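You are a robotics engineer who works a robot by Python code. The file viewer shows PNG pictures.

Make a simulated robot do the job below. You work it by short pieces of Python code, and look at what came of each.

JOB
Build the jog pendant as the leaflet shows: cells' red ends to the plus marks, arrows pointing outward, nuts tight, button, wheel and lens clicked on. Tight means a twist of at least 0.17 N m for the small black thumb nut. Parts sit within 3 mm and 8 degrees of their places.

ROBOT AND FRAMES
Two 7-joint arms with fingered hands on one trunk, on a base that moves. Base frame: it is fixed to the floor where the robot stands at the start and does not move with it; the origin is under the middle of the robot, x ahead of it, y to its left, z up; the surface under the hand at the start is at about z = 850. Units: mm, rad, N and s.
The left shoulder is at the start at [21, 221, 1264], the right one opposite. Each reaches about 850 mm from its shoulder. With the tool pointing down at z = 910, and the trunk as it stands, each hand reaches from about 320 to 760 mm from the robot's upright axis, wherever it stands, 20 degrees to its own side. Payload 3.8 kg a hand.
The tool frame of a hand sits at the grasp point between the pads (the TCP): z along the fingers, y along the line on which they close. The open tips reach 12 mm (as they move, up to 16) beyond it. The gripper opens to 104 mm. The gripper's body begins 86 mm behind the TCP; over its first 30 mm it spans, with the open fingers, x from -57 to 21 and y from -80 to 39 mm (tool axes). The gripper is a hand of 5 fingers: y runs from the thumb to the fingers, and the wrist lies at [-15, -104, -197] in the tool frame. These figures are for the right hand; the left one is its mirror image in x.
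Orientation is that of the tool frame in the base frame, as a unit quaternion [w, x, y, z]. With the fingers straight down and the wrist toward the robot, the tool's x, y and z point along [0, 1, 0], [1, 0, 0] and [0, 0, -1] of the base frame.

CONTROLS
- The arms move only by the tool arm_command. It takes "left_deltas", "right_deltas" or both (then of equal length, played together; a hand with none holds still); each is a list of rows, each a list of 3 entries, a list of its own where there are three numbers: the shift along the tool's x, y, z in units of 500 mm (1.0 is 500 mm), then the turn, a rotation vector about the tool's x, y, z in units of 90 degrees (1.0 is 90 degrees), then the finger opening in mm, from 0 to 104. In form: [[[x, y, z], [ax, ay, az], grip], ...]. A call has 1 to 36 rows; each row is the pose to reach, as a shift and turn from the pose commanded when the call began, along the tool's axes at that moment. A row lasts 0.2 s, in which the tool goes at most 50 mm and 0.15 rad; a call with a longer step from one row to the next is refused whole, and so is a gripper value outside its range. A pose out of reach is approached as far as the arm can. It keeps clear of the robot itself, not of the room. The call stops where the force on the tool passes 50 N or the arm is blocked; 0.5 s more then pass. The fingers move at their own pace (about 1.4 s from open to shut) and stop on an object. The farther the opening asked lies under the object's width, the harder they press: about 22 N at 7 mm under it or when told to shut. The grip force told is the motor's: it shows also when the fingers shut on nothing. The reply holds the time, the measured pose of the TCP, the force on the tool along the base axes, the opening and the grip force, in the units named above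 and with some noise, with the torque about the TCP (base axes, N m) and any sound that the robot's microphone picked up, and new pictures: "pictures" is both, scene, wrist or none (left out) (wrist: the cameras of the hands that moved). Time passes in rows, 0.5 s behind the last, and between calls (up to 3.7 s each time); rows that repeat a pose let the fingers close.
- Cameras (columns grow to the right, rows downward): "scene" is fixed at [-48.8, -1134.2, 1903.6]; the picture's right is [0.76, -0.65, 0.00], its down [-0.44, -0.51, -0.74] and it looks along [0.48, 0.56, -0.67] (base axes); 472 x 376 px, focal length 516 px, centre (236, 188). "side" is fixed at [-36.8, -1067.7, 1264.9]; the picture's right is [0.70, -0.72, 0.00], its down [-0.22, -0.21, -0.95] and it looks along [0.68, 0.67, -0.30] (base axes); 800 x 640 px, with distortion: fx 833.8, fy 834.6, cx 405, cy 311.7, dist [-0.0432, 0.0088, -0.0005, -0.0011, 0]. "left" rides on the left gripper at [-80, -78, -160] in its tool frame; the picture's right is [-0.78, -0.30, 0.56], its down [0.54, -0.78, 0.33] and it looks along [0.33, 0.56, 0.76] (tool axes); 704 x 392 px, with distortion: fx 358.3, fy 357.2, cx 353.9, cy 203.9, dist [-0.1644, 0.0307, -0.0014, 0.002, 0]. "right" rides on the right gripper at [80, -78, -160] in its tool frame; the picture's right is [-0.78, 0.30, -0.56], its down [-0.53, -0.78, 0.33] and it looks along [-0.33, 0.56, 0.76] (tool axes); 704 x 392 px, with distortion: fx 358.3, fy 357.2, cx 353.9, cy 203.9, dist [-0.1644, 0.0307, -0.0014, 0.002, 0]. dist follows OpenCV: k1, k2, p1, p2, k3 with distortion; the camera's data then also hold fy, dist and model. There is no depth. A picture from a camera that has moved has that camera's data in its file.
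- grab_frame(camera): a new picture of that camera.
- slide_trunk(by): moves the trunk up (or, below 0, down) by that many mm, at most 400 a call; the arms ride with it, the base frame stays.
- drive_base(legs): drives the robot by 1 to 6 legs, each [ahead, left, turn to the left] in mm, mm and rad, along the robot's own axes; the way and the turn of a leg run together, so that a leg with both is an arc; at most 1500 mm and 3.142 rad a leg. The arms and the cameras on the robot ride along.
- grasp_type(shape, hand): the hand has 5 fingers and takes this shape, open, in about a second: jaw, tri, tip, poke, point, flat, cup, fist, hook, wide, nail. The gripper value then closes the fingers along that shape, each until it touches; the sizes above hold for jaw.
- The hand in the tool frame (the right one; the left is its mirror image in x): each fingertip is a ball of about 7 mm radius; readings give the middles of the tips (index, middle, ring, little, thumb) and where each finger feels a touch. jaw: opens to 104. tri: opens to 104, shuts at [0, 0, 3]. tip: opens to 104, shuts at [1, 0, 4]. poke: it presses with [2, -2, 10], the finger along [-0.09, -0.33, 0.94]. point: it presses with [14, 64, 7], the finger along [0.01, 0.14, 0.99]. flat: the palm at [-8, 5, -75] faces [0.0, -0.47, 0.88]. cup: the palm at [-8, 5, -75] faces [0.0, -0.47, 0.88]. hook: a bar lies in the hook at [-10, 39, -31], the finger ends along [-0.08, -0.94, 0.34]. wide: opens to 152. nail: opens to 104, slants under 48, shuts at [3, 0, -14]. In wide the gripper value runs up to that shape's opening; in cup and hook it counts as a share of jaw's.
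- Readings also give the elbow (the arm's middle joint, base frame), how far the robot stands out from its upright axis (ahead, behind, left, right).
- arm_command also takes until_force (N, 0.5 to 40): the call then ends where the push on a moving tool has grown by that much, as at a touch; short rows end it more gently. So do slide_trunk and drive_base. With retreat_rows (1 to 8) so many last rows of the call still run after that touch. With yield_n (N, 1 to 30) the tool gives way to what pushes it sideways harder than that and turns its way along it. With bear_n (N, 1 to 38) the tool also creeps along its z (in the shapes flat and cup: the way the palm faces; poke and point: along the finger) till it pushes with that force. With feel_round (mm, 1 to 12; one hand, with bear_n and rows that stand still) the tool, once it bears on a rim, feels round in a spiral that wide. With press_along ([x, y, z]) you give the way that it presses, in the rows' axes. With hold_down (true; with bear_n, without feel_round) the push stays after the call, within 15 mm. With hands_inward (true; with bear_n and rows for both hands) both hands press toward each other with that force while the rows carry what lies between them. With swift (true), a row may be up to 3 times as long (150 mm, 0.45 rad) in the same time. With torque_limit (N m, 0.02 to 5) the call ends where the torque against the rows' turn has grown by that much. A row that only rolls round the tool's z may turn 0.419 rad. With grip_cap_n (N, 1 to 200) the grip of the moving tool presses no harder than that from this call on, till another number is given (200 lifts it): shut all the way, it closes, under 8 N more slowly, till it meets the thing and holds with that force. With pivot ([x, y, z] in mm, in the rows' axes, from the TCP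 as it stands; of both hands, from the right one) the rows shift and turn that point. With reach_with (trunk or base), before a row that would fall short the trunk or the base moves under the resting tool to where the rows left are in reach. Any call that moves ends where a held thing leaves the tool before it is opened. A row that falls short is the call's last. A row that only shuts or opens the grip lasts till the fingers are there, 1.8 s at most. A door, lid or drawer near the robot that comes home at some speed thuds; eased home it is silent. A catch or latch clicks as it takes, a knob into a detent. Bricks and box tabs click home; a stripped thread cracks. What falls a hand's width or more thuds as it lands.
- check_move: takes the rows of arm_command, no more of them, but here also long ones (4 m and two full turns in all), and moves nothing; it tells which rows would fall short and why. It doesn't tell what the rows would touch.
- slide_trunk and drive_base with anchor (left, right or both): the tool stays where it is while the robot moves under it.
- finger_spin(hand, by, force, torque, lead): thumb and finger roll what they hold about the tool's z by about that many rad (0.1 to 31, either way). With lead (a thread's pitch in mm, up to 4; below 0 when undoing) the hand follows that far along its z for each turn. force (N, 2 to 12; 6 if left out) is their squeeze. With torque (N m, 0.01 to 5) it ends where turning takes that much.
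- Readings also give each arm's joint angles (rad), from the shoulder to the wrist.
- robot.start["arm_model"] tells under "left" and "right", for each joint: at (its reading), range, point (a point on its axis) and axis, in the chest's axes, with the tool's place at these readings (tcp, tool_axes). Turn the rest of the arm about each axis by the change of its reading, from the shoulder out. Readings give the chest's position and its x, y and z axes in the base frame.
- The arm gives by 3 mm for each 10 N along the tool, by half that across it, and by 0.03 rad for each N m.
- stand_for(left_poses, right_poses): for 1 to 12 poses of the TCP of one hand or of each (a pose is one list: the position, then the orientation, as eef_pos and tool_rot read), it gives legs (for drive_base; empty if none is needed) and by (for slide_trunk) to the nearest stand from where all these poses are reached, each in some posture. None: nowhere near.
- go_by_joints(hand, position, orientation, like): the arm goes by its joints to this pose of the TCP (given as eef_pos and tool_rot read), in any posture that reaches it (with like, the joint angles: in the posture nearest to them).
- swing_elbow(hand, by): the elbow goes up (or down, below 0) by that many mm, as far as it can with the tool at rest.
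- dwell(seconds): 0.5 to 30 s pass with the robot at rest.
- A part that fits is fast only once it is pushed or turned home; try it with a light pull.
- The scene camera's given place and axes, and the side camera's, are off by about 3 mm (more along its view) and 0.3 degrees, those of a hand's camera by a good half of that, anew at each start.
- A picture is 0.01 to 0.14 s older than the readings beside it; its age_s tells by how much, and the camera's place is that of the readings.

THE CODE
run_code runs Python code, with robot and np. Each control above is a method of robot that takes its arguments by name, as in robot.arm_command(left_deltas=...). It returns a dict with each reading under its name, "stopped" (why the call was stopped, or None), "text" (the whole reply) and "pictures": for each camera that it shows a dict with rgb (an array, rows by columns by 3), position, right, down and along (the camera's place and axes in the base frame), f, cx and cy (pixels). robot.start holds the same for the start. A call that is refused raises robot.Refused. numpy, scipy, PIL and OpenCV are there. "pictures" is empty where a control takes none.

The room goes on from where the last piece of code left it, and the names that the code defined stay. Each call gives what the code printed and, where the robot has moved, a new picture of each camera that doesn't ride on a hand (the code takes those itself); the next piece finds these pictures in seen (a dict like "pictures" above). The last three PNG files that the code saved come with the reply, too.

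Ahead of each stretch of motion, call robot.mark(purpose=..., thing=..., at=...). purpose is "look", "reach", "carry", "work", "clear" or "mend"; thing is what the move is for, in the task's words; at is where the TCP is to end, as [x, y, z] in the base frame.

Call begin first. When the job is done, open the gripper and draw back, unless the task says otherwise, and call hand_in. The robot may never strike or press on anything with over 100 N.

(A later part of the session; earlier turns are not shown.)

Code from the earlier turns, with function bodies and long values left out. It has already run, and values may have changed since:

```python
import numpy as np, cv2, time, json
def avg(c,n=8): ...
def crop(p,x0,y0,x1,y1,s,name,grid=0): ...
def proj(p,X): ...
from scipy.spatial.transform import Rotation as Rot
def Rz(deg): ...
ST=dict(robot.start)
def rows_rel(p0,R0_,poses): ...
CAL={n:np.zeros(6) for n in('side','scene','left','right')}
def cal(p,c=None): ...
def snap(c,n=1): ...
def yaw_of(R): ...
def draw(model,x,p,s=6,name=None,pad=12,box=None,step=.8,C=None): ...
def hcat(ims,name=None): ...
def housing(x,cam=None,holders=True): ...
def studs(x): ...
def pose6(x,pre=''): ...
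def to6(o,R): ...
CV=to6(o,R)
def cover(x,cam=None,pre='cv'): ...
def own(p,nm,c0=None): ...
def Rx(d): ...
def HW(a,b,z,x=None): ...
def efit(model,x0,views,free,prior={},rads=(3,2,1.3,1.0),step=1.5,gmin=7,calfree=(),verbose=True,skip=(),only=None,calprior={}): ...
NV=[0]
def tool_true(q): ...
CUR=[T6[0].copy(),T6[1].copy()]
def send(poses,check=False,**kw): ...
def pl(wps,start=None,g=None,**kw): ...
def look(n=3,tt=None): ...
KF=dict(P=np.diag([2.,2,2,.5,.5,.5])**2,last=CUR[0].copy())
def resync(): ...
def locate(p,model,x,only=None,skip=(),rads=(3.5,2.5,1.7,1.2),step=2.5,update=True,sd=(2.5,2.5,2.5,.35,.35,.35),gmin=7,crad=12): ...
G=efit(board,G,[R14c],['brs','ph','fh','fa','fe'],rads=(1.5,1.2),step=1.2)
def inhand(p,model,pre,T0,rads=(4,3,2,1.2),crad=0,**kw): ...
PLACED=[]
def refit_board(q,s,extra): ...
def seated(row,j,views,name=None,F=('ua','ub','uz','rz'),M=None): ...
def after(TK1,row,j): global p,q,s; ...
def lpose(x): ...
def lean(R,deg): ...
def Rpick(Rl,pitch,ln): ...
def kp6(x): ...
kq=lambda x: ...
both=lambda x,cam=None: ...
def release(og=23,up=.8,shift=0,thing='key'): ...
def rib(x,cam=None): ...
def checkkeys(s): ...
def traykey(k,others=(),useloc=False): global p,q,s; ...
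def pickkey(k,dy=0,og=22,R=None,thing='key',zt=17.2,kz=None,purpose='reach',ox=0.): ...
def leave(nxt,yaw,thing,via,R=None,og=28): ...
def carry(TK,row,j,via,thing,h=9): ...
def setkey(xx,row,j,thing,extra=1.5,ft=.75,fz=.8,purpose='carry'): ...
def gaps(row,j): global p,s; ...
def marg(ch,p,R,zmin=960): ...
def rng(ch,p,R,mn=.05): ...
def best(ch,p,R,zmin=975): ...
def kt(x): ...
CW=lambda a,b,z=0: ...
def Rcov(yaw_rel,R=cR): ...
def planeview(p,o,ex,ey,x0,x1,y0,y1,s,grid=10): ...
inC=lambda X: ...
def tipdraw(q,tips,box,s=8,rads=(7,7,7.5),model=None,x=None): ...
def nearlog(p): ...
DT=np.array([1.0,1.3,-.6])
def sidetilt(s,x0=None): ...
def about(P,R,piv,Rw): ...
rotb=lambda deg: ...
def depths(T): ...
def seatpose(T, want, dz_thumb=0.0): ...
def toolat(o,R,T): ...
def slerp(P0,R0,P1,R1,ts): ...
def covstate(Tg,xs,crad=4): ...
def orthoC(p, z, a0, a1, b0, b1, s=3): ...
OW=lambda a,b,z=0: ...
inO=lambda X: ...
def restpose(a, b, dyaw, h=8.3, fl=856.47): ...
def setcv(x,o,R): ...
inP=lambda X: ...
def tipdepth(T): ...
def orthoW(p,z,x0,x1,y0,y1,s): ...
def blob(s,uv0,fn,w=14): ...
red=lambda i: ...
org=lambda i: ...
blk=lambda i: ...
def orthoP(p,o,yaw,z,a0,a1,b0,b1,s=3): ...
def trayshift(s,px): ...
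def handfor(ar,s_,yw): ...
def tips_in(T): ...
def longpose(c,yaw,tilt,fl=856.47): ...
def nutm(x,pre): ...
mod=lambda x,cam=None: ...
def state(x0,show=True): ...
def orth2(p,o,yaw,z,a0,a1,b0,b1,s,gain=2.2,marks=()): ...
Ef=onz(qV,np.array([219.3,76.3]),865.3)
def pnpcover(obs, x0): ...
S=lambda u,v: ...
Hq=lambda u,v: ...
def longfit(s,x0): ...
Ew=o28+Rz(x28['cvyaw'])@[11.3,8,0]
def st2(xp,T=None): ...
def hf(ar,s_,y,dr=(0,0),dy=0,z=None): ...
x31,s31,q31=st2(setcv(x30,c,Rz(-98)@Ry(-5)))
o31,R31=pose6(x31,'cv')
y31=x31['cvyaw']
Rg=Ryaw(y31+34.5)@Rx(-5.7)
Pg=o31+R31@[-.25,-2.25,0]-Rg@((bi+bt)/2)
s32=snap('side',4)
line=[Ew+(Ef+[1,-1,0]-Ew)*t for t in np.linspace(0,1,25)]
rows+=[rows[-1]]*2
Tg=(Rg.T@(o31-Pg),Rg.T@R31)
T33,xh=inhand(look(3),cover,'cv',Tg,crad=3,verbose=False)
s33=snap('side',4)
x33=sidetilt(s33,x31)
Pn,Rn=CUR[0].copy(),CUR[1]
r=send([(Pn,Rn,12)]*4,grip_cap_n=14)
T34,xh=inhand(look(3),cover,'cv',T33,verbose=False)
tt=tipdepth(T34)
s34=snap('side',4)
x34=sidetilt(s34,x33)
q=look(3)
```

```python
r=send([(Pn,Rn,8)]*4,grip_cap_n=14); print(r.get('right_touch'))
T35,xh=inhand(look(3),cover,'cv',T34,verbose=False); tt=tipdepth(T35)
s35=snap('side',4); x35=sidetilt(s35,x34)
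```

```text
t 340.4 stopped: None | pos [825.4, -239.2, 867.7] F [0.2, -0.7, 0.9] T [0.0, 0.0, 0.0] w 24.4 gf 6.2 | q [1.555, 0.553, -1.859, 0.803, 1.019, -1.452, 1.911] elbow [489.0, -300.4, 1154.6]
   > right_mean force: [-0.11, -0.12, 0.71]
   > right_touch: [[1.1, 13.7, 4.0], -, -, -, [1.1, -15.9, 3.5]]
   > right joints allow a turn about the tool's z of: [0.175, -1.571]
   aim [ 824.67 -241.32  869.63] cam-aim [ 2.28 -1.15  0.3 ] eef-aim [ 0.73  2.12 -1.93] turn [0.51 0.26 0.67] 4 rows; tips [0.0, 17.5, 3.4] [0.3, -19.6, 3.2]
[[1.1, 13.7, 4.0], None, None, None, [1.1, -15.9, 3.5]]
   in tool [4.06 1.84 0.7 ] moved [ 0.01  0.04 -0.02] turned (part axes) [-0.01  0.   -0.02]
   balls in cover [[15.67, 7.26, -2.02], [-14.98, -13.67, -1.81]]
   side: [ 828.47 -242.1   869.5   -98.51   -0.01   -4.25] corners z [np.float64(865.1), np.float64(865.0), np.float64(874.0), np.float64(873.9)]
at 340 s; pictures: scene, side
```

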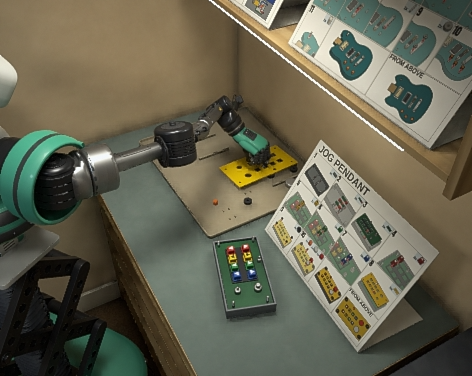

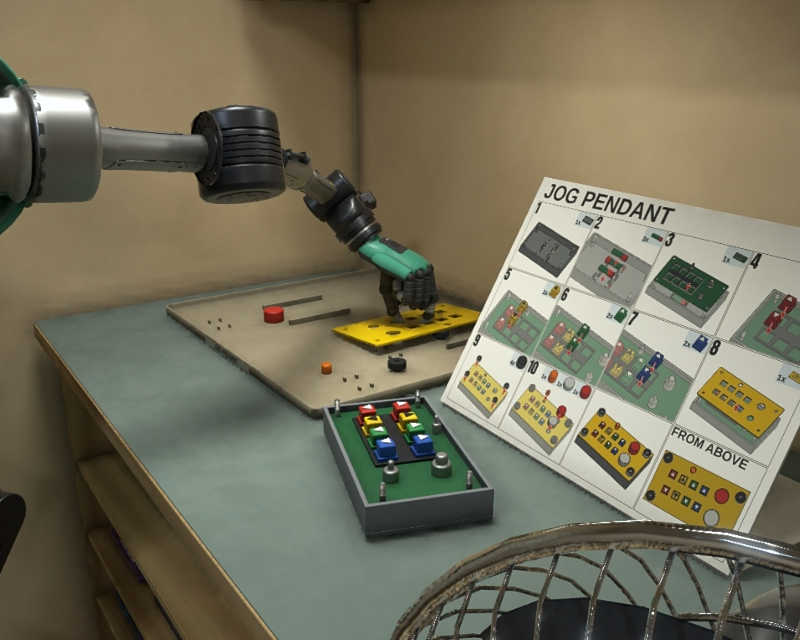

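```python
Pa=Pn+[0,0,.3]
r=send([(Pn,Rn,31),(Pa,Rn,31),(Pa,Rn,31)]); print(r.get('right_touch'))
T36,xh=inhand(look(3),cover,'cv',T35,verbose=False); tt=tipdepth(T36)
s36=snap('side',4); x36=sidetilt(s36,x35)
```

```text
t 341.6 stopped: None | pos [825.4, -239.3, 867.8] F [0.3, -1.2, 0.8] T [0.03, 0.01, -0.01] w 30.0 gf 0.0 | q [1.555, 0.553, -1.859, 0.803, 1.021, -1.452, 1.911] elbow [489.0, -300.4, 1154.6]
   > right_touch: [-, -, -, -, [4.0, -25.2, 11.4]]
   > right joints allow a turn about the tool's z of: [0.175, -1.571]
   aim [ 824.67 -241.32  869.93] cam-aim [ 2.33 -1.26  0.04] eef-aim [ 0.73  2.02 -2.13] turn [0.54 0.26 0.65] 3 rows; tips [-0.5, 20.6, 4.3] [0.3, -21.9, 1.9]
[None, None, None, None, [4.0, -25.2, 11.4]]
   in tool [3.98 1.77 0.72] moved [-0.08 -0.06  0.02] turned (part axes) [ 0.03 -0.07  0.03]
   balls in cover [[18.52, 8.71, -1.96], [-16.87, -14.88, -1.81]]
   side: [ 828.45 -242.09  869.49  -98.5    -0.02   -4.32] corners z [np.float64(865.0), np.float64(864.9), np.float64(874.0), np.float64(874.0)]
at 342 s; pictures: scene, side
```

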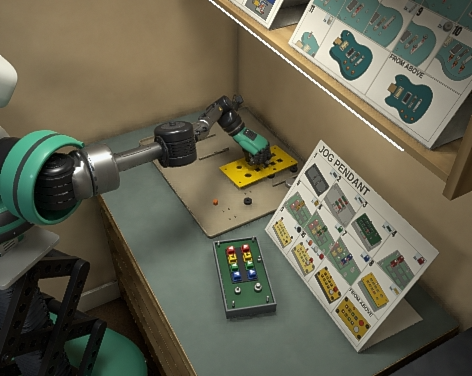

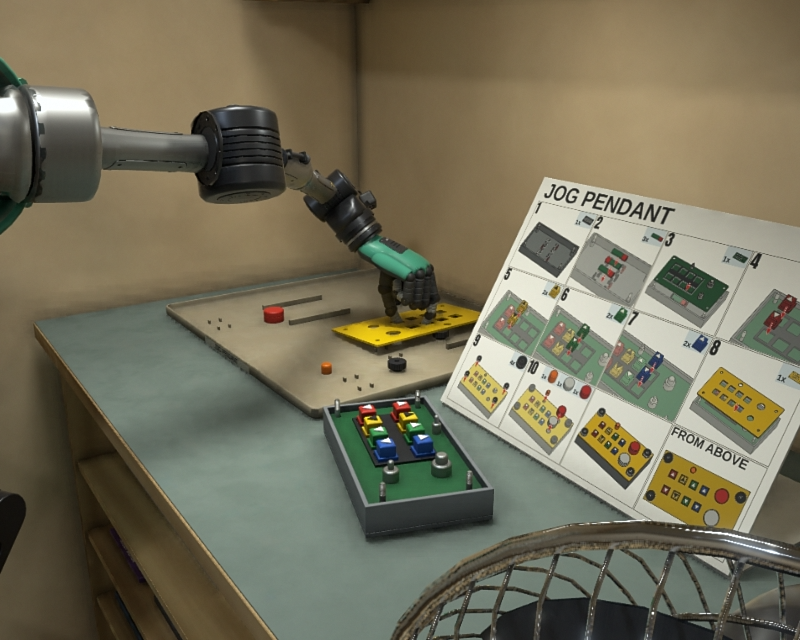

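```python
Pb=Pn-[0,0,1.4]
r=send([(Pn-[0,0,.6],Rn,31),(Pb,Rn,10)]+[(Pb,Rn,10)]*4,grip_cap_n=14); print(r.get('right_touch'))
T37,xh=inhand(look(3),cover,'cv',T36,verbose=False); tt=tipdepth(T37)
s37=snap('side',4); x37=sidetilt(s37,x36)
```

```text
t 343.5 stopped: None | pos [826.5, -239.7, 868.6] F [-0.9, 1.3, 3.1] T [0.03, 0.05, 0.02] w 23.3 gf 13.7 | q [1.553, 0.553, -1.857, 0.799, 1.021, -1.45, 1.911] elbow [489.0, -300.4, 1154.6]
   > right_mean force: [-0.24, 1.51, 2.48]
   > right_touch: [[0.0, 13.9, 2.9], -, -, -, [0.2, -17.3, 3.8]]
   > right joints allow a turn about the tool's z of: [0.175, -1.571]
   aim [ 824.67 -241.32  868.23] cam-aim [ 2.16 -0.51  1.44] eef-aim [1.83 1.62 0.37] turn [0.64 0.27 0.67] 6 rows; tips [-0.1, 16.8, 4.1] [0.0, -18.4, 1.9]
[[0.0, 13.9, 2.9], None, None, None, [0.2, -17.3, 3.8]]
   in tool [4.12 0.97 0.54] moved [ 0.13 -0.8  -0.19] turned (part axes) [-0.02 -0.57  0.63]
   balls in cover [[15.95, 7.06, -2.36], [-13.24, -12.63, -1.79]]
   side: [ 827.91 -241.53  869.68  -98.1    -0.04   -4.81] corners z [np.float64(864.7), np.float64(864.6), np.float64(874.8), np.float64(874.6)]
at 344 s; pictures: scene, side
```

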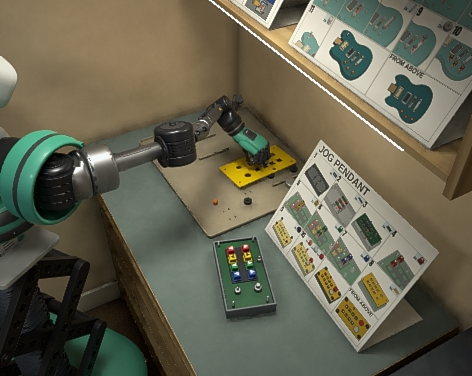

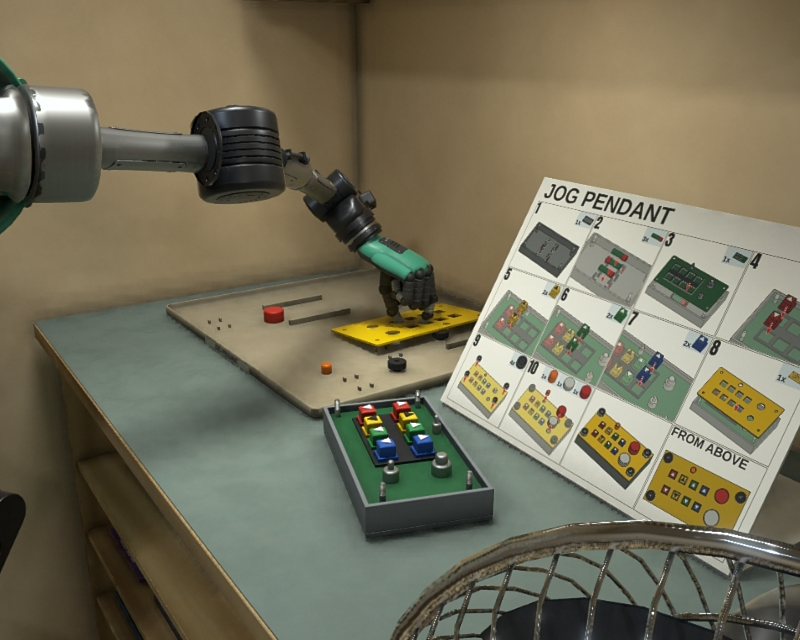

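```python
Pc=Pb+[0,1,7]
rows=pl([(Pc,Rn,10)],v=1.6); rows+=[rows[-1]]*3
r=send(rows); print(r.get('right_touch'))
T38,xh=inhand(look(3),cover,'cv',T37,verbose=False); tt=tipdepth(T38)
s38=snap('side',4); o_,R_=pose6(x37,'cv'); x38=sidetilt(s38,setcv(x37,o_+[0,0,3],R_)); x38=sidetilt(s38,x38)
q=look(3); hcat([tipdraw(q,tt,(280,190,410,340),6,model=cover,x=xh),draw(cover,x38,s38,4,box=(300,280,490,390))],'a.png');
```

```text
t 345.5 stopped: None | pos [825.7, -240.1, 874.0] F [0.2, 0.5, -2.0] T [-0.03, -0.02, -0.03] w 23.2 gf 14.2 | q [1.564, 0.559, -1.854, 0.813, 1.018, -1.463, 1.909] elbow [487.9, -302.9, 1158.7]
   > right_mean force: [0.56, -0.26, -1.89]
   > right_touch: [[0.4, 12.7, 2.9], -, -, -, [0.3, -15.0, 2.6]]
   > right joints allow a turn about the tool's z of: [0.175, -2.443]
   aim [ 824.67 -240.32  875.23] cam-aim [ 1.98 -0.89  0.37] eef-aim [ 1.03  0.22 -1.23] turn [0.55 0.35 0.55] 9 rows; tips [-0.1, 16.8, 4.1] [0.0, -18.4, 1.9]
[[0.4, 12.7, 2.9], None, None, None, [0.3, -15.0, 2.6]]
   in tool [4.11 0.96 0.69] moved [-0.   -0.01  0.15] turned (part axes) [-0.53 -0.08 -0.07]
   balls in cover [[15.95, 7.1, -2.16], [-13.22, -12.63, -1.73]]
   side: [ 827.75 -241.37  874.93  -97.74   -0.59   -4.98] corners z [np.float64(870.9), np.float64(868.6), np.float64(881.3), np.float64(879.0)]
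   side: [ 827.68 -241.3   874.93  -97.74   -0.59   -4.97] corners z [np.float64(870.9), np.float64(868.6), np.float64(881.3), np.float64(879.0)]
at 346 s; pictures: scene, side, a.png
```

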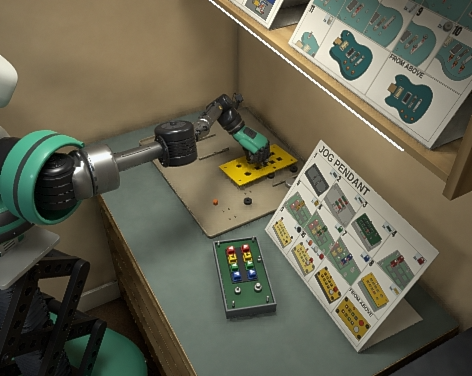

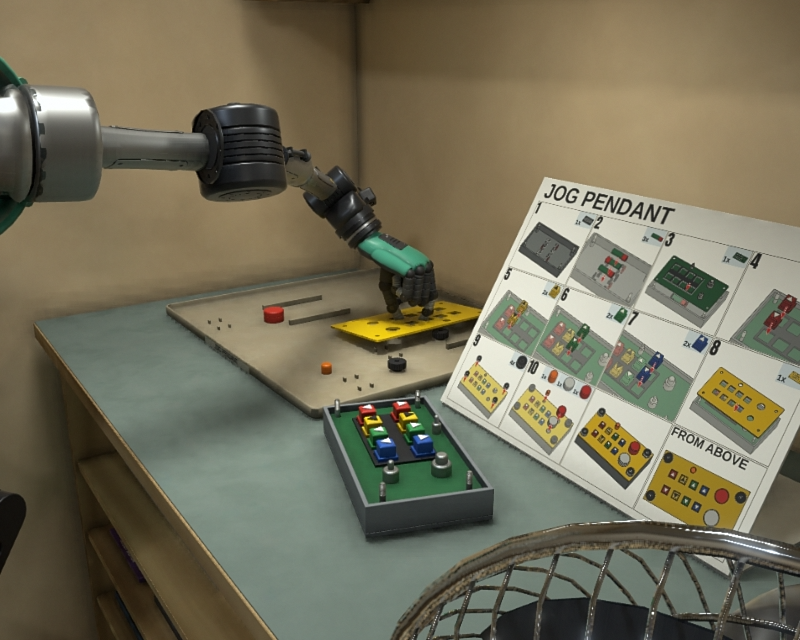

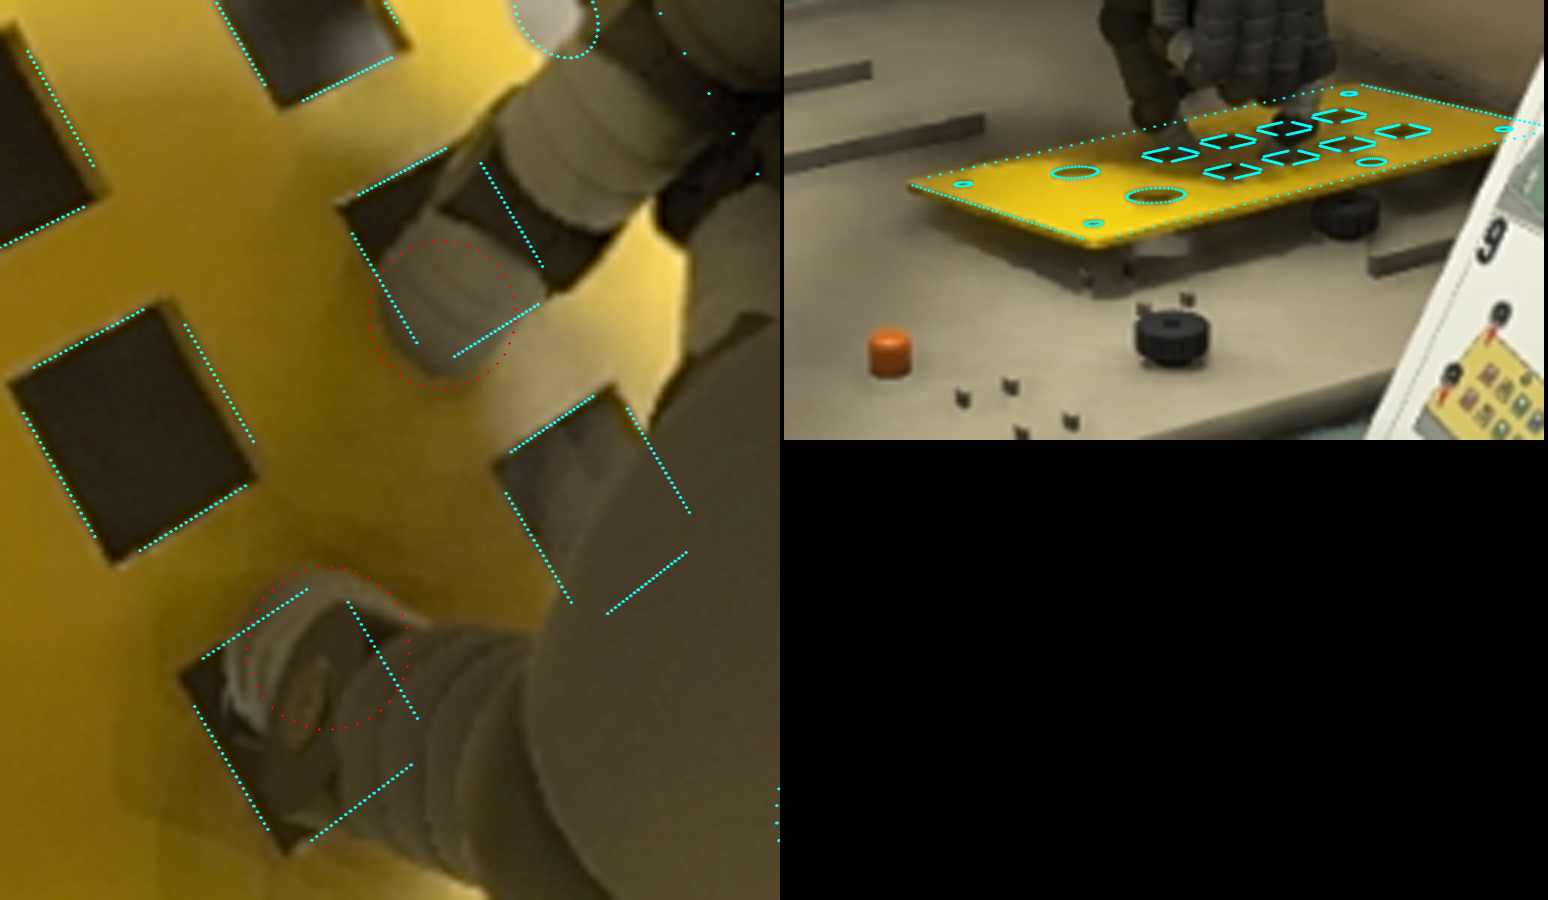

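```python
o38,R38=pose6(x38,'cv'); print('by hand',CUR[0]+CUR[1]@T38[0],'side',o38)
CUR[0]=CUR[0]+(o38-(CUR[0]+CUR[1]@T38[0]))*[.7,.7,1]; KF['last']=CUR[0].copy()
oH=np.array([G['hx'],G['hyy'],0.]); RC=Rz(G['hy'])@Rx(-6)
Ph,Rh_=toolat(oH+[0,0,922],RC,T38); print(Ph,yaw_of(Rh_),Rh_[:,2])
Rs_=lambda t:Rot.from_rotvec(t*Rot.from_matrix(Rh_@CUR[1].T).as_rotvec()).as_matrix()@CUR[1]
wp=[(CUR[0]+[-8,0,25],CUR[1],10),(np.array([740,-255,928.]),Rs_(.15),10),(np.array([620,-315,934.]),Rs_(.5),10),(np.array([535,-425,934.]),Rs_(.82),10),(Ph,Rh_,10)]
dense=pl(wp,v=2,w=.01,rnd=40,ease=False)
n=33; u=np.arange(1,n+1)/n; ramp=.2
f=np.where(u<ramp,u**2/(2*ramp),np.where(u>1-ramp,1-ramp-(1-u)**2/(2*ramp),u-ramp/2))/(1-ramp)
rows=[dense[min(len(dense)-1,max(0,int(round(t*len(dense)))-1))] for t in f]; rows[-1]=(Ph,Rh_,10)
L0,L1=np.array([657,-445,856.]),np.array([800,-483,1117.])
for p,R,g in rows[::3]:
    o=p+R@T38[0]; Rc=R@T38[1]; e=L0+(L1-L0)*(o[2]-856)/261; l=Rc.T@(e-o)
    print(o.round(0),round(to6(o,Rc)['yaw']),'low',round(min((o+Rc@[a,b,-3])[2] for a in(-60,60) for b in(-110,110))),'leaflet gap',round(np.linalg.norm(np.maximum(np.abs(l[:2])-[60,110],0))))
print(np.round([np.linalg.norm(a[0]-b[0]) for a,b in zip([CUR]+rows[:-1],rows)],1))
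Pl,_=toolat(oH+[0,0,905],RC,T38)
c=robot.check_move(right_deltas=rows_rel(CUR[0],CUR[1],rows+[(Pl,Rh_,10)])); print(c['text'])
```

```text
by hand [ 828.82 -239.45  874.63] side [ 827.68 -241.3   874.93]
[ 503.04 -537.    922.85] 3.1942161284290735 [-0.04 -0.03 -1.  ]
[ 827. -241.  877.] -98 low 868 leaflet gap 168
[ 817. -242.  894.] -98 low 884 leaflet gap 164
[ 777. -248.  915.] -93 low 905 leaflet gap 149
[ 725. -263.  928.] -84 low 916 leaflet gap 128
[ 675. -287.  931.] -75 low 917 leaflet gap 109
[ 626. -314.  933.] -65 low 918 leaflet gap 99
[ 588. -355.  933.] -56 low 918 leaflet gap 85
[ 554. -400.  933.] -47 low 918 leaflet gap 80
[ 529. -449.  930.] -40 low 915 leaflet gap 74
[ 514. -499.  925.] -35 low 911 leaflet gap 70
[ 505. -527.  923.] -31 low 908 leaflet gap 80
[ 2.   4.   6.  10.  13.9 14.  18.  20.  18.  18.  20.  18.  18.  20.  18.  18.  19.9 18.  18.  20.  18.  18.  20.  18.  18.  20.  18.  14.  14.
 10.   6.   4.   2. ]
every row is in reach
right fingertips at the last pose, as now bent (base frame): [[524.0, -537.0, 898.0], [508.0, -544.0, 962.0], [506.0, -561.0, 969.0], [507.0, -573.0, 975.0], [488.0, -539.0, 901.0]]
at 346 s; pictures: scene, side
```

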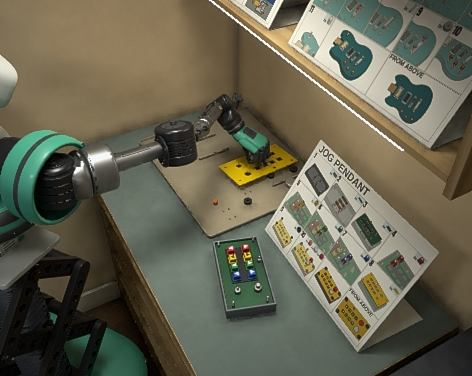

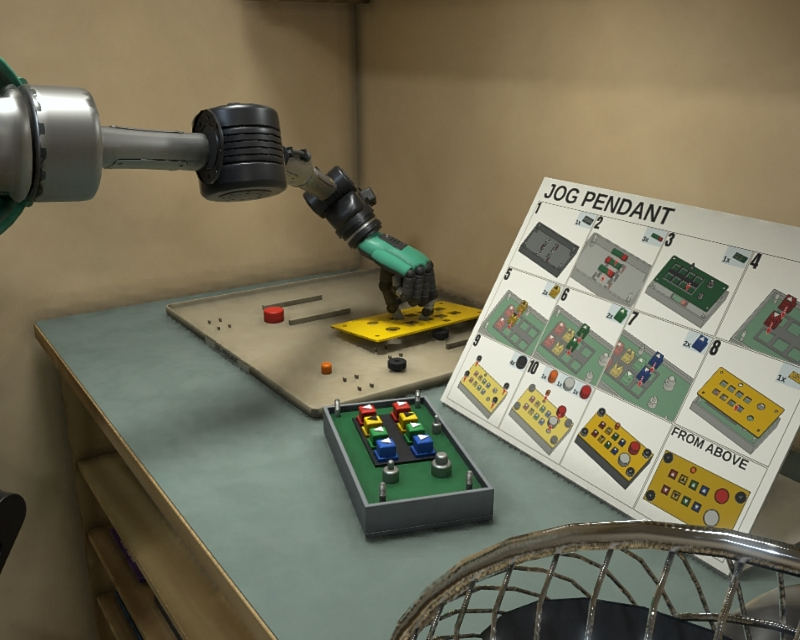

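```python
Ph,Rh_=toolat(oH+[0,0,926],RC,T38)
wp=[(CUR[0]+[-8,0,25],CUR[1],10),(np.array([740,-255,930.]),Rs_(.15),10),(np.array([620,-315,938.]),Rs_(.5),10),(np.array([535,-425,938.]),Rs_(.82),10),(Ph,Rh_,10)]
dense=pl(wp,v=.2,w=.001,rnd=40,ease=False)
n=35; u=np.arange(1,n+1)/n; ramp=.2
f=np.where(u<ramp,u**2/(2*ramp),np.where(u>1-ramp,1-ramp-(1-u)**2/(2*ramp),u-ramp/2))/(1-ramp)
rows=[dense[min(len(dense)-1,max(0,int(round(t*len(dense)))-1))] for t in f]; rows[-1]=(Ph,Rh_,10); rows=[(p,R,10) for p,R,g in rows]
robot.mark(purpose='carry',thing='yellow cover',at=Pl.round(1).tolist())
r=send(rows,check=True); print(r.get('right_touch')); resync()
T39,xh=inhand(look(3),cover,'cv',T38,verbose=False,crad=5); tt=tipdepth(T39)
s39=snap('side',4); x39=sidetilt(s39,xh); x39=sidetilt(s39,x39)
q=look(3); hcat([draw(cover,xh,q,2,box=(100,40,560,392)),draw(cover,x39,s39,3,box=(290,330,520,550))],'a.png');
```

```text
t 353.0 stopped: None | pos [506.4, -538.5, 924.7] F [-0.4, 0.8, -1.8] T [0.01, -0.04, -0.03] w 22.9 gf 14.4 | q [1.693, 2.461, -1.782, 2.138, 1.407, -0.81, 0.037] elbow [86.6, -555.7, 1179.4]
   > right_touch: [[0.1, 13.2, 3.2], -, -, -, [0.2, -15.5, 2.5]]
   > right joints allow a turn about the tool's z of: [2.618, -3.142]
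   aim [ 503.04 -537.    926.85] cam-aim [ 5.52 -2.58 -2.97] eef-aim [ 3.36 -1.5  -2.15] turn [ 0.47 -0.16  0.62] 35 rows; tips [-0.1, 16.8, 4.1] [0.0, -18.4, 1.9]
[[0.1, 13.2, 3.2], None, None, None, [0.2, -15.5, 2.5]]
   in tool [4.16 1.18 1.02] moved [0.04 0.22 0.33] turned (part axes) [-0.78 -0.24  0.12]
   balls in cover [[15.81, 6.91, -1.81], [-13.41, -12.76, -1.53]]
   side: [ 506.42 -534.75  922.94  -29.33   -6.69    0.07] corners z [np.float64(935.8), np.float64(910.2), np.float64(935.7), np.float64(910.0)]
   side: [ 506.75 -535.14  922.67  -28.3    -6.42    0.78] corners z [np.float64(935.8), np.float64(911.2), np.float64(934.2), np.float64(909.5)]
at 353 s; pictures: scene, side, a.png
```

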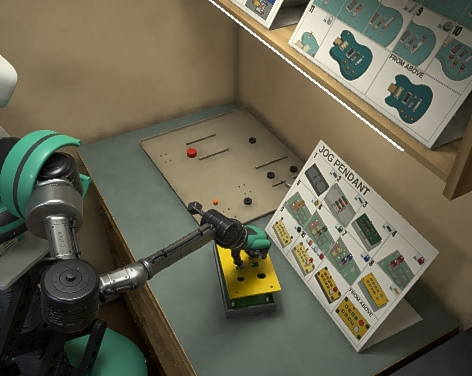

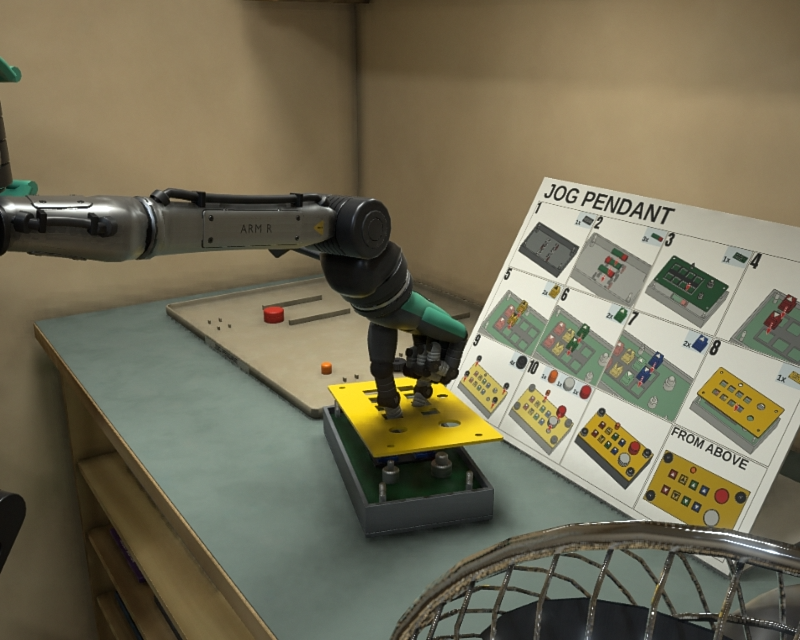

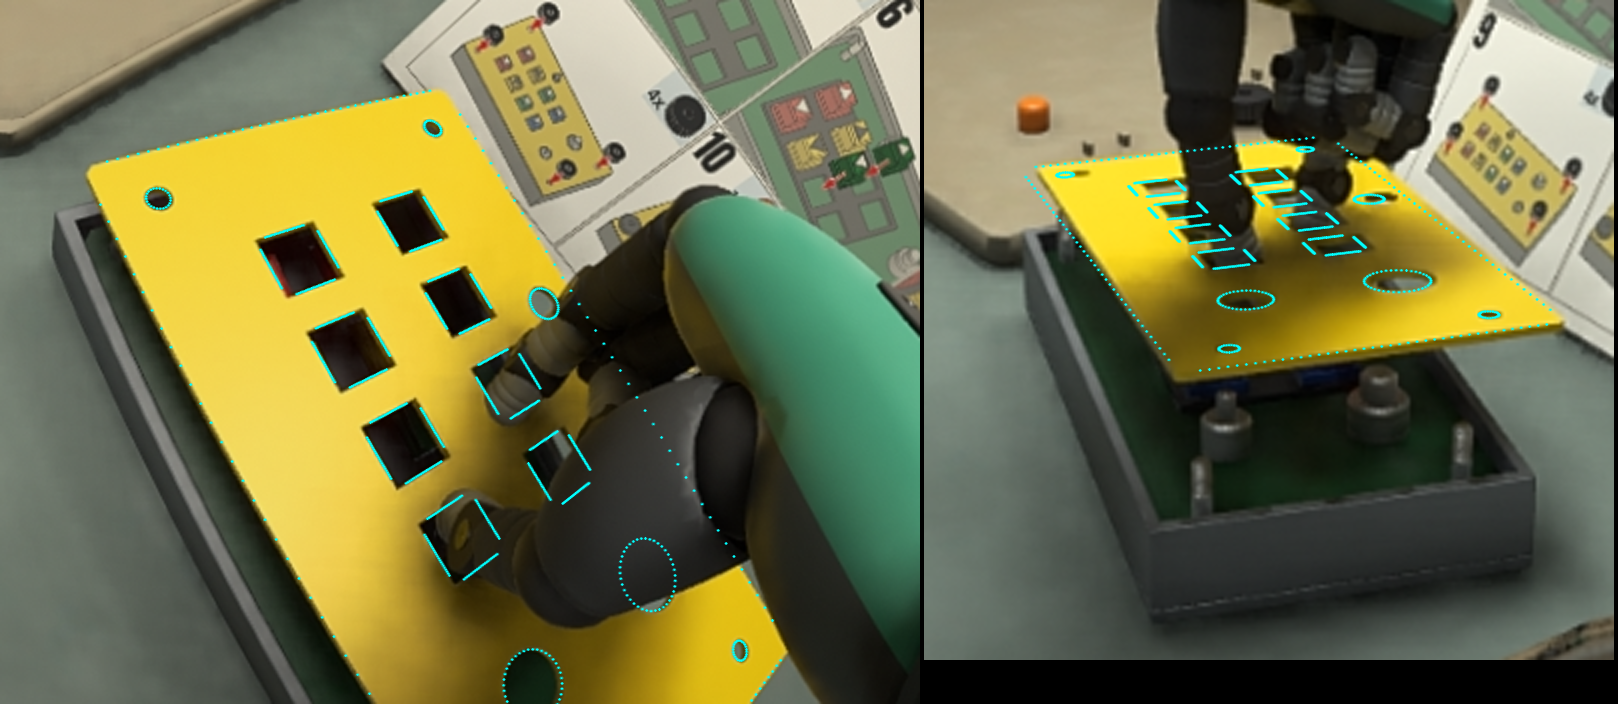

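```python
S2=lambda u,v:np.array([290+(u-924)/3-.5,330+v/3-.5])
o_,R_=pose6(xh,'cv'); bestx=None
for da in(-4,0,4):
  for dy in(-1.5,0,1.5):
    x0=setcv(xh,o_+[2+da*.7,-da*.7-2,0],Rz(dy-.5)@R_)
    x_=efit(cover,x0,[s39],['cv'+k for k in CV],rads=(3,2,1.3),step=2,prior={'cvrx':.5,'cvry':.5,'cvz':1.5},verbose=False)
    x_=efit(cover,x_,[s39],['cv'+k for k in CV],rads=(1.5,1),step=2)
```

```text
cvx=508.30(1.08) cvy=-537.60(1.04) cvz=923.31(0.68) cvyaw=-30.12(0.09) cvrx=-6.48(0.05) cvry=-0.06(0.09) [side n=491 e=0.14]
cvx=508.25(1.08) cvy=-537.65(1.05) cvz=923.34(0.69) cvyaw=-30.12(0.09) cvrx=-6.48(0.05) cvry=-0.06(0.09) [side n=491 e=0.14]
cvx=508.20(1.08) cvy=-537.70(1.04) cvz=923.37(0.68) cvyaw=-30.11(0.09) cvrx=-6.48(0.05) cvry=-0.06(0.09) [side n=492 e=0.14]
cvx=508.12(1.08) cvy=-537.78(1.04) cvz=923.43(0.68) cvyaw=-30.11(0.09) cvrx=-6.48(0.05) cvry=-0.06(0.09) [side n=491 e=0.14]
cvx=508.16(1.09) cvy=-537.75(1.05) cvz=923.41(0.69) cvyaw=-30.11(0.09) cvrx=-6.48(0.05) cvry=-0.06(0.09) [side n=492 e=0.14]
cvx=508.19(1.08) cvy=-537.71(1.05) cvz=923.38(0.69) cvyaw=-30.11(0.09) cvrx=-6.48(0.05) cvry=-0.05(0.09) [side n=492 e=0.15]
cvx=508.28(1.06) cvy=-537.64(1.03) cvz=923.34(0.68) cvyaw=-30.14(0.09) cvrx=-6.48(0.05) cvry=-0.07(0.09) [side n=489 e=0.14]
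cvx=508.21(1.08) cvy=-537.69(1.04) cvz=923.37(0.68) cvyaw=-30.11(0.09) cvrx=-6.48(0.05) cvry=-0.06(0.09) [side n=492 e=0.14]
cvx=508.31(1.08) cvy=-537.59(1.04) cvz=923.31(0.68) cvyaw=-30.12(0.09) cvrx=-6.48(0.05) cvry=-0.06(0.09) [side n=493 e=0.14]
at 353 s; pictures: none, as the robot has not moved
```

```python
def joint(s,x0,q=None,show=True):
    q=look(5) if q is None else q
    o_,R_=pose6(x0,'cv'); NV[0]+=1; nm='v%d'%NV[0]; qq=own(q,nm,np.zeros(6))
    _,C=efit(cover,x0,[qq],[],rads=(1,),calfree=(nm,),verbose=False) if 0 else (0,0)
    q1=locate(q,cover,x0,update=False,crad=8); nm=q1['name']
    m=lambda x,cam=None:cover(x,cam)+housing(x,holders=False)
    x,C=efit(m,x0,[s,q1],['cv'+k for k in CV],rads=(2.5,1.5,1),step=1.5,calfree=(nm,),calprior={nm:(CAL[nm].copy(),(5,5,5,1,1,1))})
    CAL[nm]=C[nm]; q1=cal(q1); q1['T']=tool_true(q1); o_,R_=pose6(x,'cv')
    print('   studs under holes:',[(Rz(G['hy']).T@(o_+R_@[a,b,-3]-HW(a,b,897.5))).round(2).tolist() for a,b in studs(G)])
    if show: hcat([draw(m,x,q1,2,box=(100,40,560,392)),draw(m,x,s,3,box=(290,330,520,550))],'a.png')
    return x,q1
x39,q39=joint(s39,x_)
```

```text
 [v76 n=300 e=0.21]
   cal v76 [ 3.41  1.21  2.93  0.25 -0.24 -0.26] sd [0.33 0.36 0.14 0.1  0.1  0.05]
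   true-aim [ 2.37 -3.27 -0.93] turn [0.13 0.04 0.41]
cvx=509.67(0.15) cvy=-536.33(0.16) cvz=922.46(0.11) cvyaw=-30.11(0.05) cvrx=-6.43(0.03) cvry=-0.13(0.08) [side n=905 e=0.15] [v76 n=534 e=0.22]
   cal v76 [ 2.57  0.06  3.97  0.35 -0.27 -0.22] sd [0.4  0.4  0.14 0.09 0.09 0.06]
   studs under holes: [[5.64, -0.27, 11.33], [5.65, -1.49, 11.11], [8.13, 0.89, 32.83], [8.14, -0.2, 32.64]]
at 353 s; pictures: a.png
```

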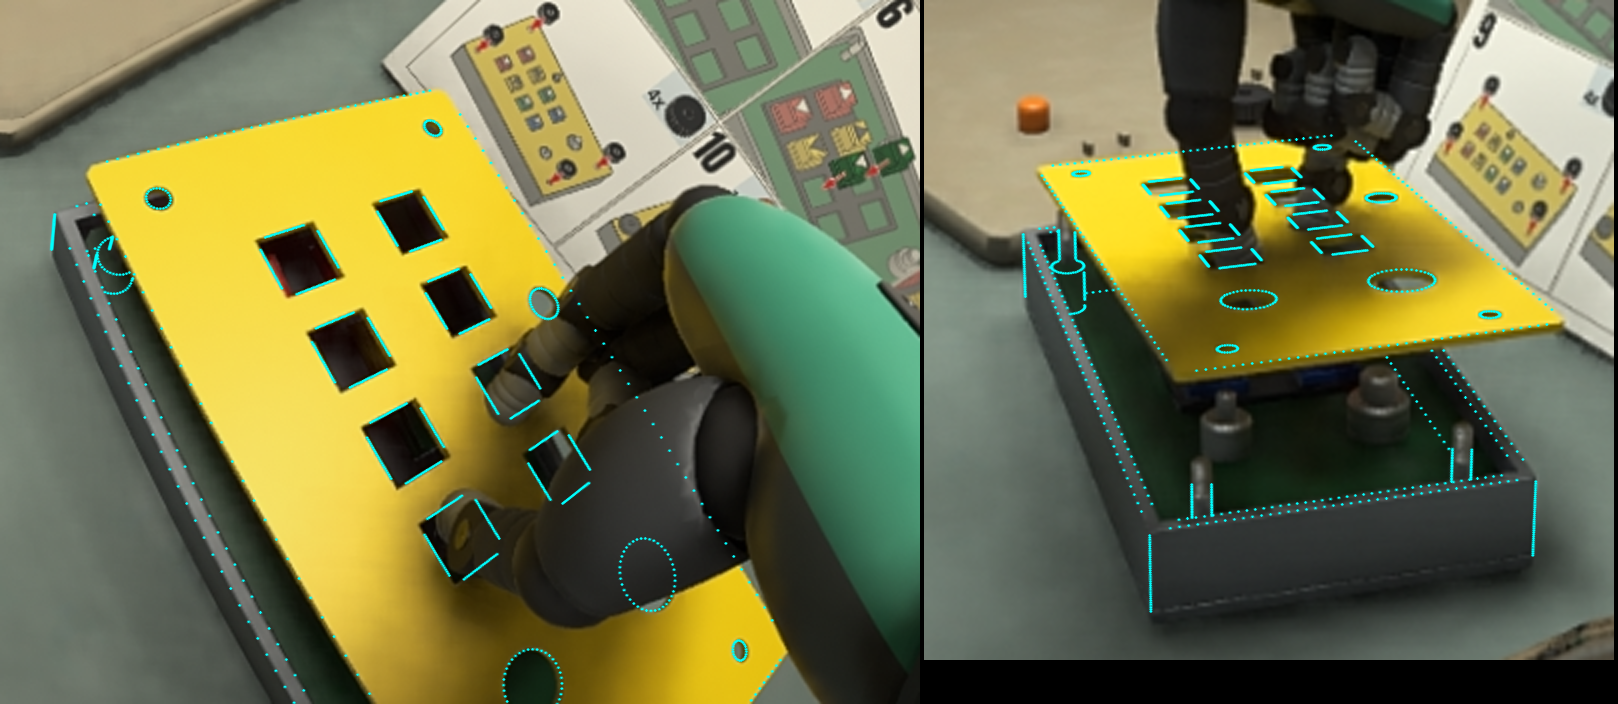

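```python
def corr(x,ztip,tilt=None):
    o_,R_=pose6(x,'cv'); Rt=Rz(G['hy'])@Rx(x['cvrx'] if tilt is None else tilt); dR=Rt@R_.T
    ot=HW(0,96,897.5+ztip)-Rt@[0,96,-3]
    oh=CUR[0]+CUR[1]@state.T[0]     # where the cover is in my tracked frame
    return ot+(oh-o_)+dR@(CUR[0]-oh),dR@CUR[1]
state.T=T39
Pn,Rn=corr(x39,2.5); print(Pn-CUR[0])
rows=pl([(Pn,Rn,10)],v=3.2,w=.01)
r=send(rows); print(r.get('right_touch'))
q=look(4); T40,xh=inhand(q,cover,'cv',T39,verbose=False,crad=0); tt=tipdepth(T40); state.T=T40
Rt=Rz(G['hy'])@Rx(x39['cvrx']); x0=setcv(x39,HW(0,96,900)-Rt@[0,96,-3],Rt)
s40=snap('side',4); x0=efit(cover,x0,[s40],['cv'+k for k in CV],rads=(3,2,1.3),step=2,prior={'cvrx':.5,'cvry':.5,'cvz':1},verbose=False)
x40,q40=joint(s40,x0,q)
```

```text
[-5.51  4.29 -8.72]
t 354.1 stopped: None | pos [501.6, -534.2, 915.2] F [-0.5, 0.6, -1.5] T [0.0, 0.03, -0.03] w 22.9 gf 13.8 | q [1.686, 2.475, -1.81, 2.161, 1.372, -0.785, 0.068] elbow [82.9, -555.6, 1179.1]
   > right_touch: [[0.0, 13.0, 2.5], -, -, -, [-0.4, -15.1, 3.5]]
   > right joints allow a turn about the tool's z of: [2.618, -3.142]
   aim [ 499.53 -534.17  916.85] cam-aim [ 3.9  -0.96 -1.85] eef-aim [ 2.07 -0.03 -1.65] turn [ 0.32 -0.21  0.66] 5 rows; tips [-0.1, 16.8, 4.1] [0.0, -18.4, 1.9]
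[[0.0, 13.0, 2.5], None, None, None, [-0.4, -15.1, 3.5]]
   in tool [4.16 1.17 1.  ] moved [ 0.01 -0.01 -0.02] turned (part axes) [ 0.01 -0.09  0.01]
   balls in cover [[15.81, 6.91, -1.86], [-13.4, -12.75, -1.53]]
 [v78 n=299 e=0.23]
   cal v78 [ 3.15  0.2   2.82  0.49 -0.4  -0.47] sd [0.34 0.36 0.14 0.1  0.1  0.05]
   true-aim [ 3.49 -1.78 -0.81] turn [0.22 0.02 0.75]
cvx=503.41(0.24) cvy=-532.38(0.26) cvz=915.10(0.17) cvyaw=-30.51(0.06) cvrx=-6.39(0.03) cvry=0.05(0.08) [side n=839 e=0.17] [v78 n=504 e=0.24]
   cal v78 [ 4.02  1.17  2.62  0.58 -0.53 -0.46] sd [0.47 0.46 0.19 0.09 0.1  0.06]
   studs under holes: [[-1.15, -0.39, 3.9], [-1.15, -0.99, 3.98], [0.09, 0.77, 25.27], [0.09, 0.24, 25.33]]
at 354 s; pictures: scene, side, a.png
```

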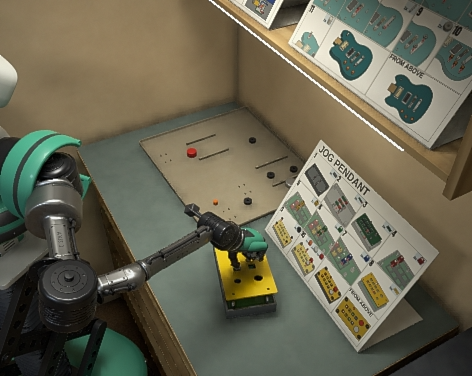

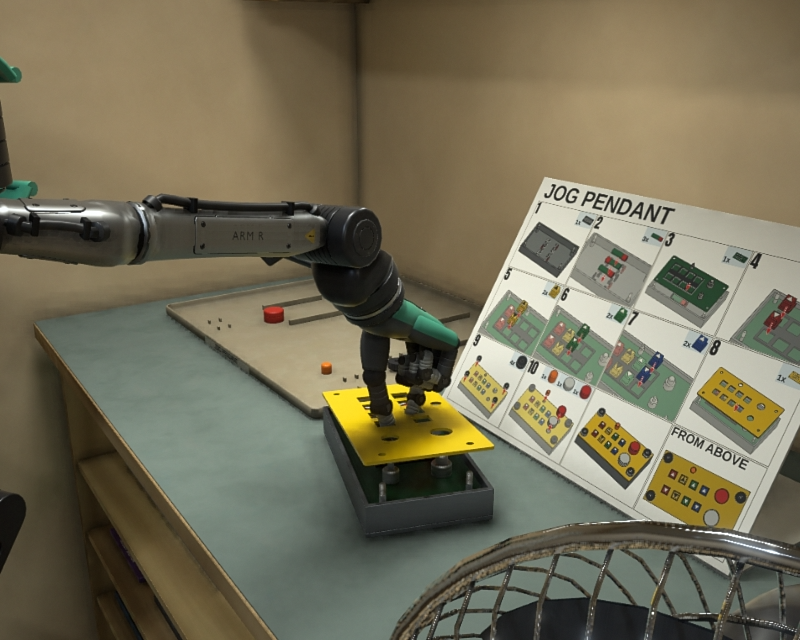

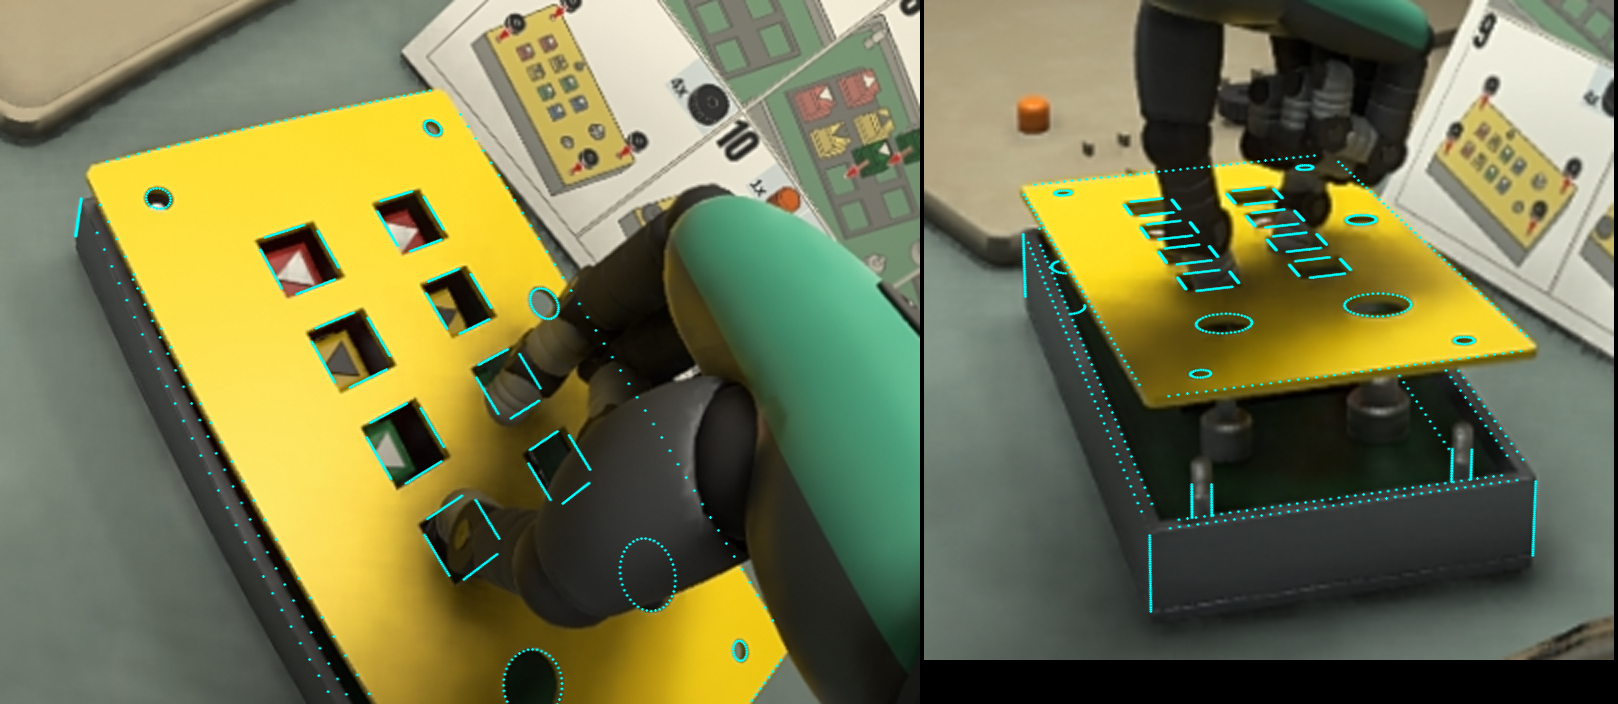

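```python
print(PLACED[0])
def studview(q,x,z=12):
    o_,R_=pose6(x,'cv'); ims=[]
    for a,b in studs(G)[:2]:
        u=proj(q,o_+R_@[a,b,0]).round().astype(int); box=(u[0]-14,u[1]-14,u[0]+14,u[1]+14)
        c=crop(q,*box,z,'t_.jpg'); c=(255*(c/255.)**.6).astype(np.uint8).copy(); t=np.linspace(0,6.28,30)[:,None]; e=np.c_[np.cos(t),np.sin(t),0*t]
        for X,col in[(HW(a,b,897.5)+1.5*e,(255,0,0)),(HW(a,b,896.3)+3*e,(0,255,0)),(o_+R_@[a,b,0]+3.3*e@R_.T,(0,255,255))]:
            for w in proj(q,X): cv2.circle(c,(int((w[0]-box[0]+.5)*z),int((w[1]-box[1]+.5)*z)),1,col,-1)
        ims.append(c)
    return ims
def keyview(q,box=(215,120,350,290),z=5):
    c=crop(q,*box,z,'t_.jpg'); c=(255*(c/255.)**.7).astype(np.uint8).copy()
    for o_,R_ in PLACED:
        P=np.array([[-5.9,-5.9],[5.9,-5.9],[5.9,5.9],[-5.9,5.9],[-5.9,-5.9]])
        for p0,p1 in zip(P[:-1],P[1:]):
            for t in np.linspace(0,1,8):
                X=o_+R_@np.r_[p0+(p1-p0)*t,0]; X[2]=896.4; w=proj(q,X); cv2.circle(c,(int((w[0]-box[0]+.5)*z),int((w[1]-box[1]+.5)*z)),1,(0,255,255),-1)
    return c
q40['rgb']=avg('right',8)['rgb']
hcat(studview(q40,x40,14)+[keyview(q40)],'a.png');
```

```text
(array([ 555.59, -484.32,  877.37]), array([[ 0.86,  0.51,  0.  ],
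       [-0.51,  0.86,  0.  ],
       [ 0.  ,  0.  ,  1.  ]]))
at 354 s; pictures: a.png
```

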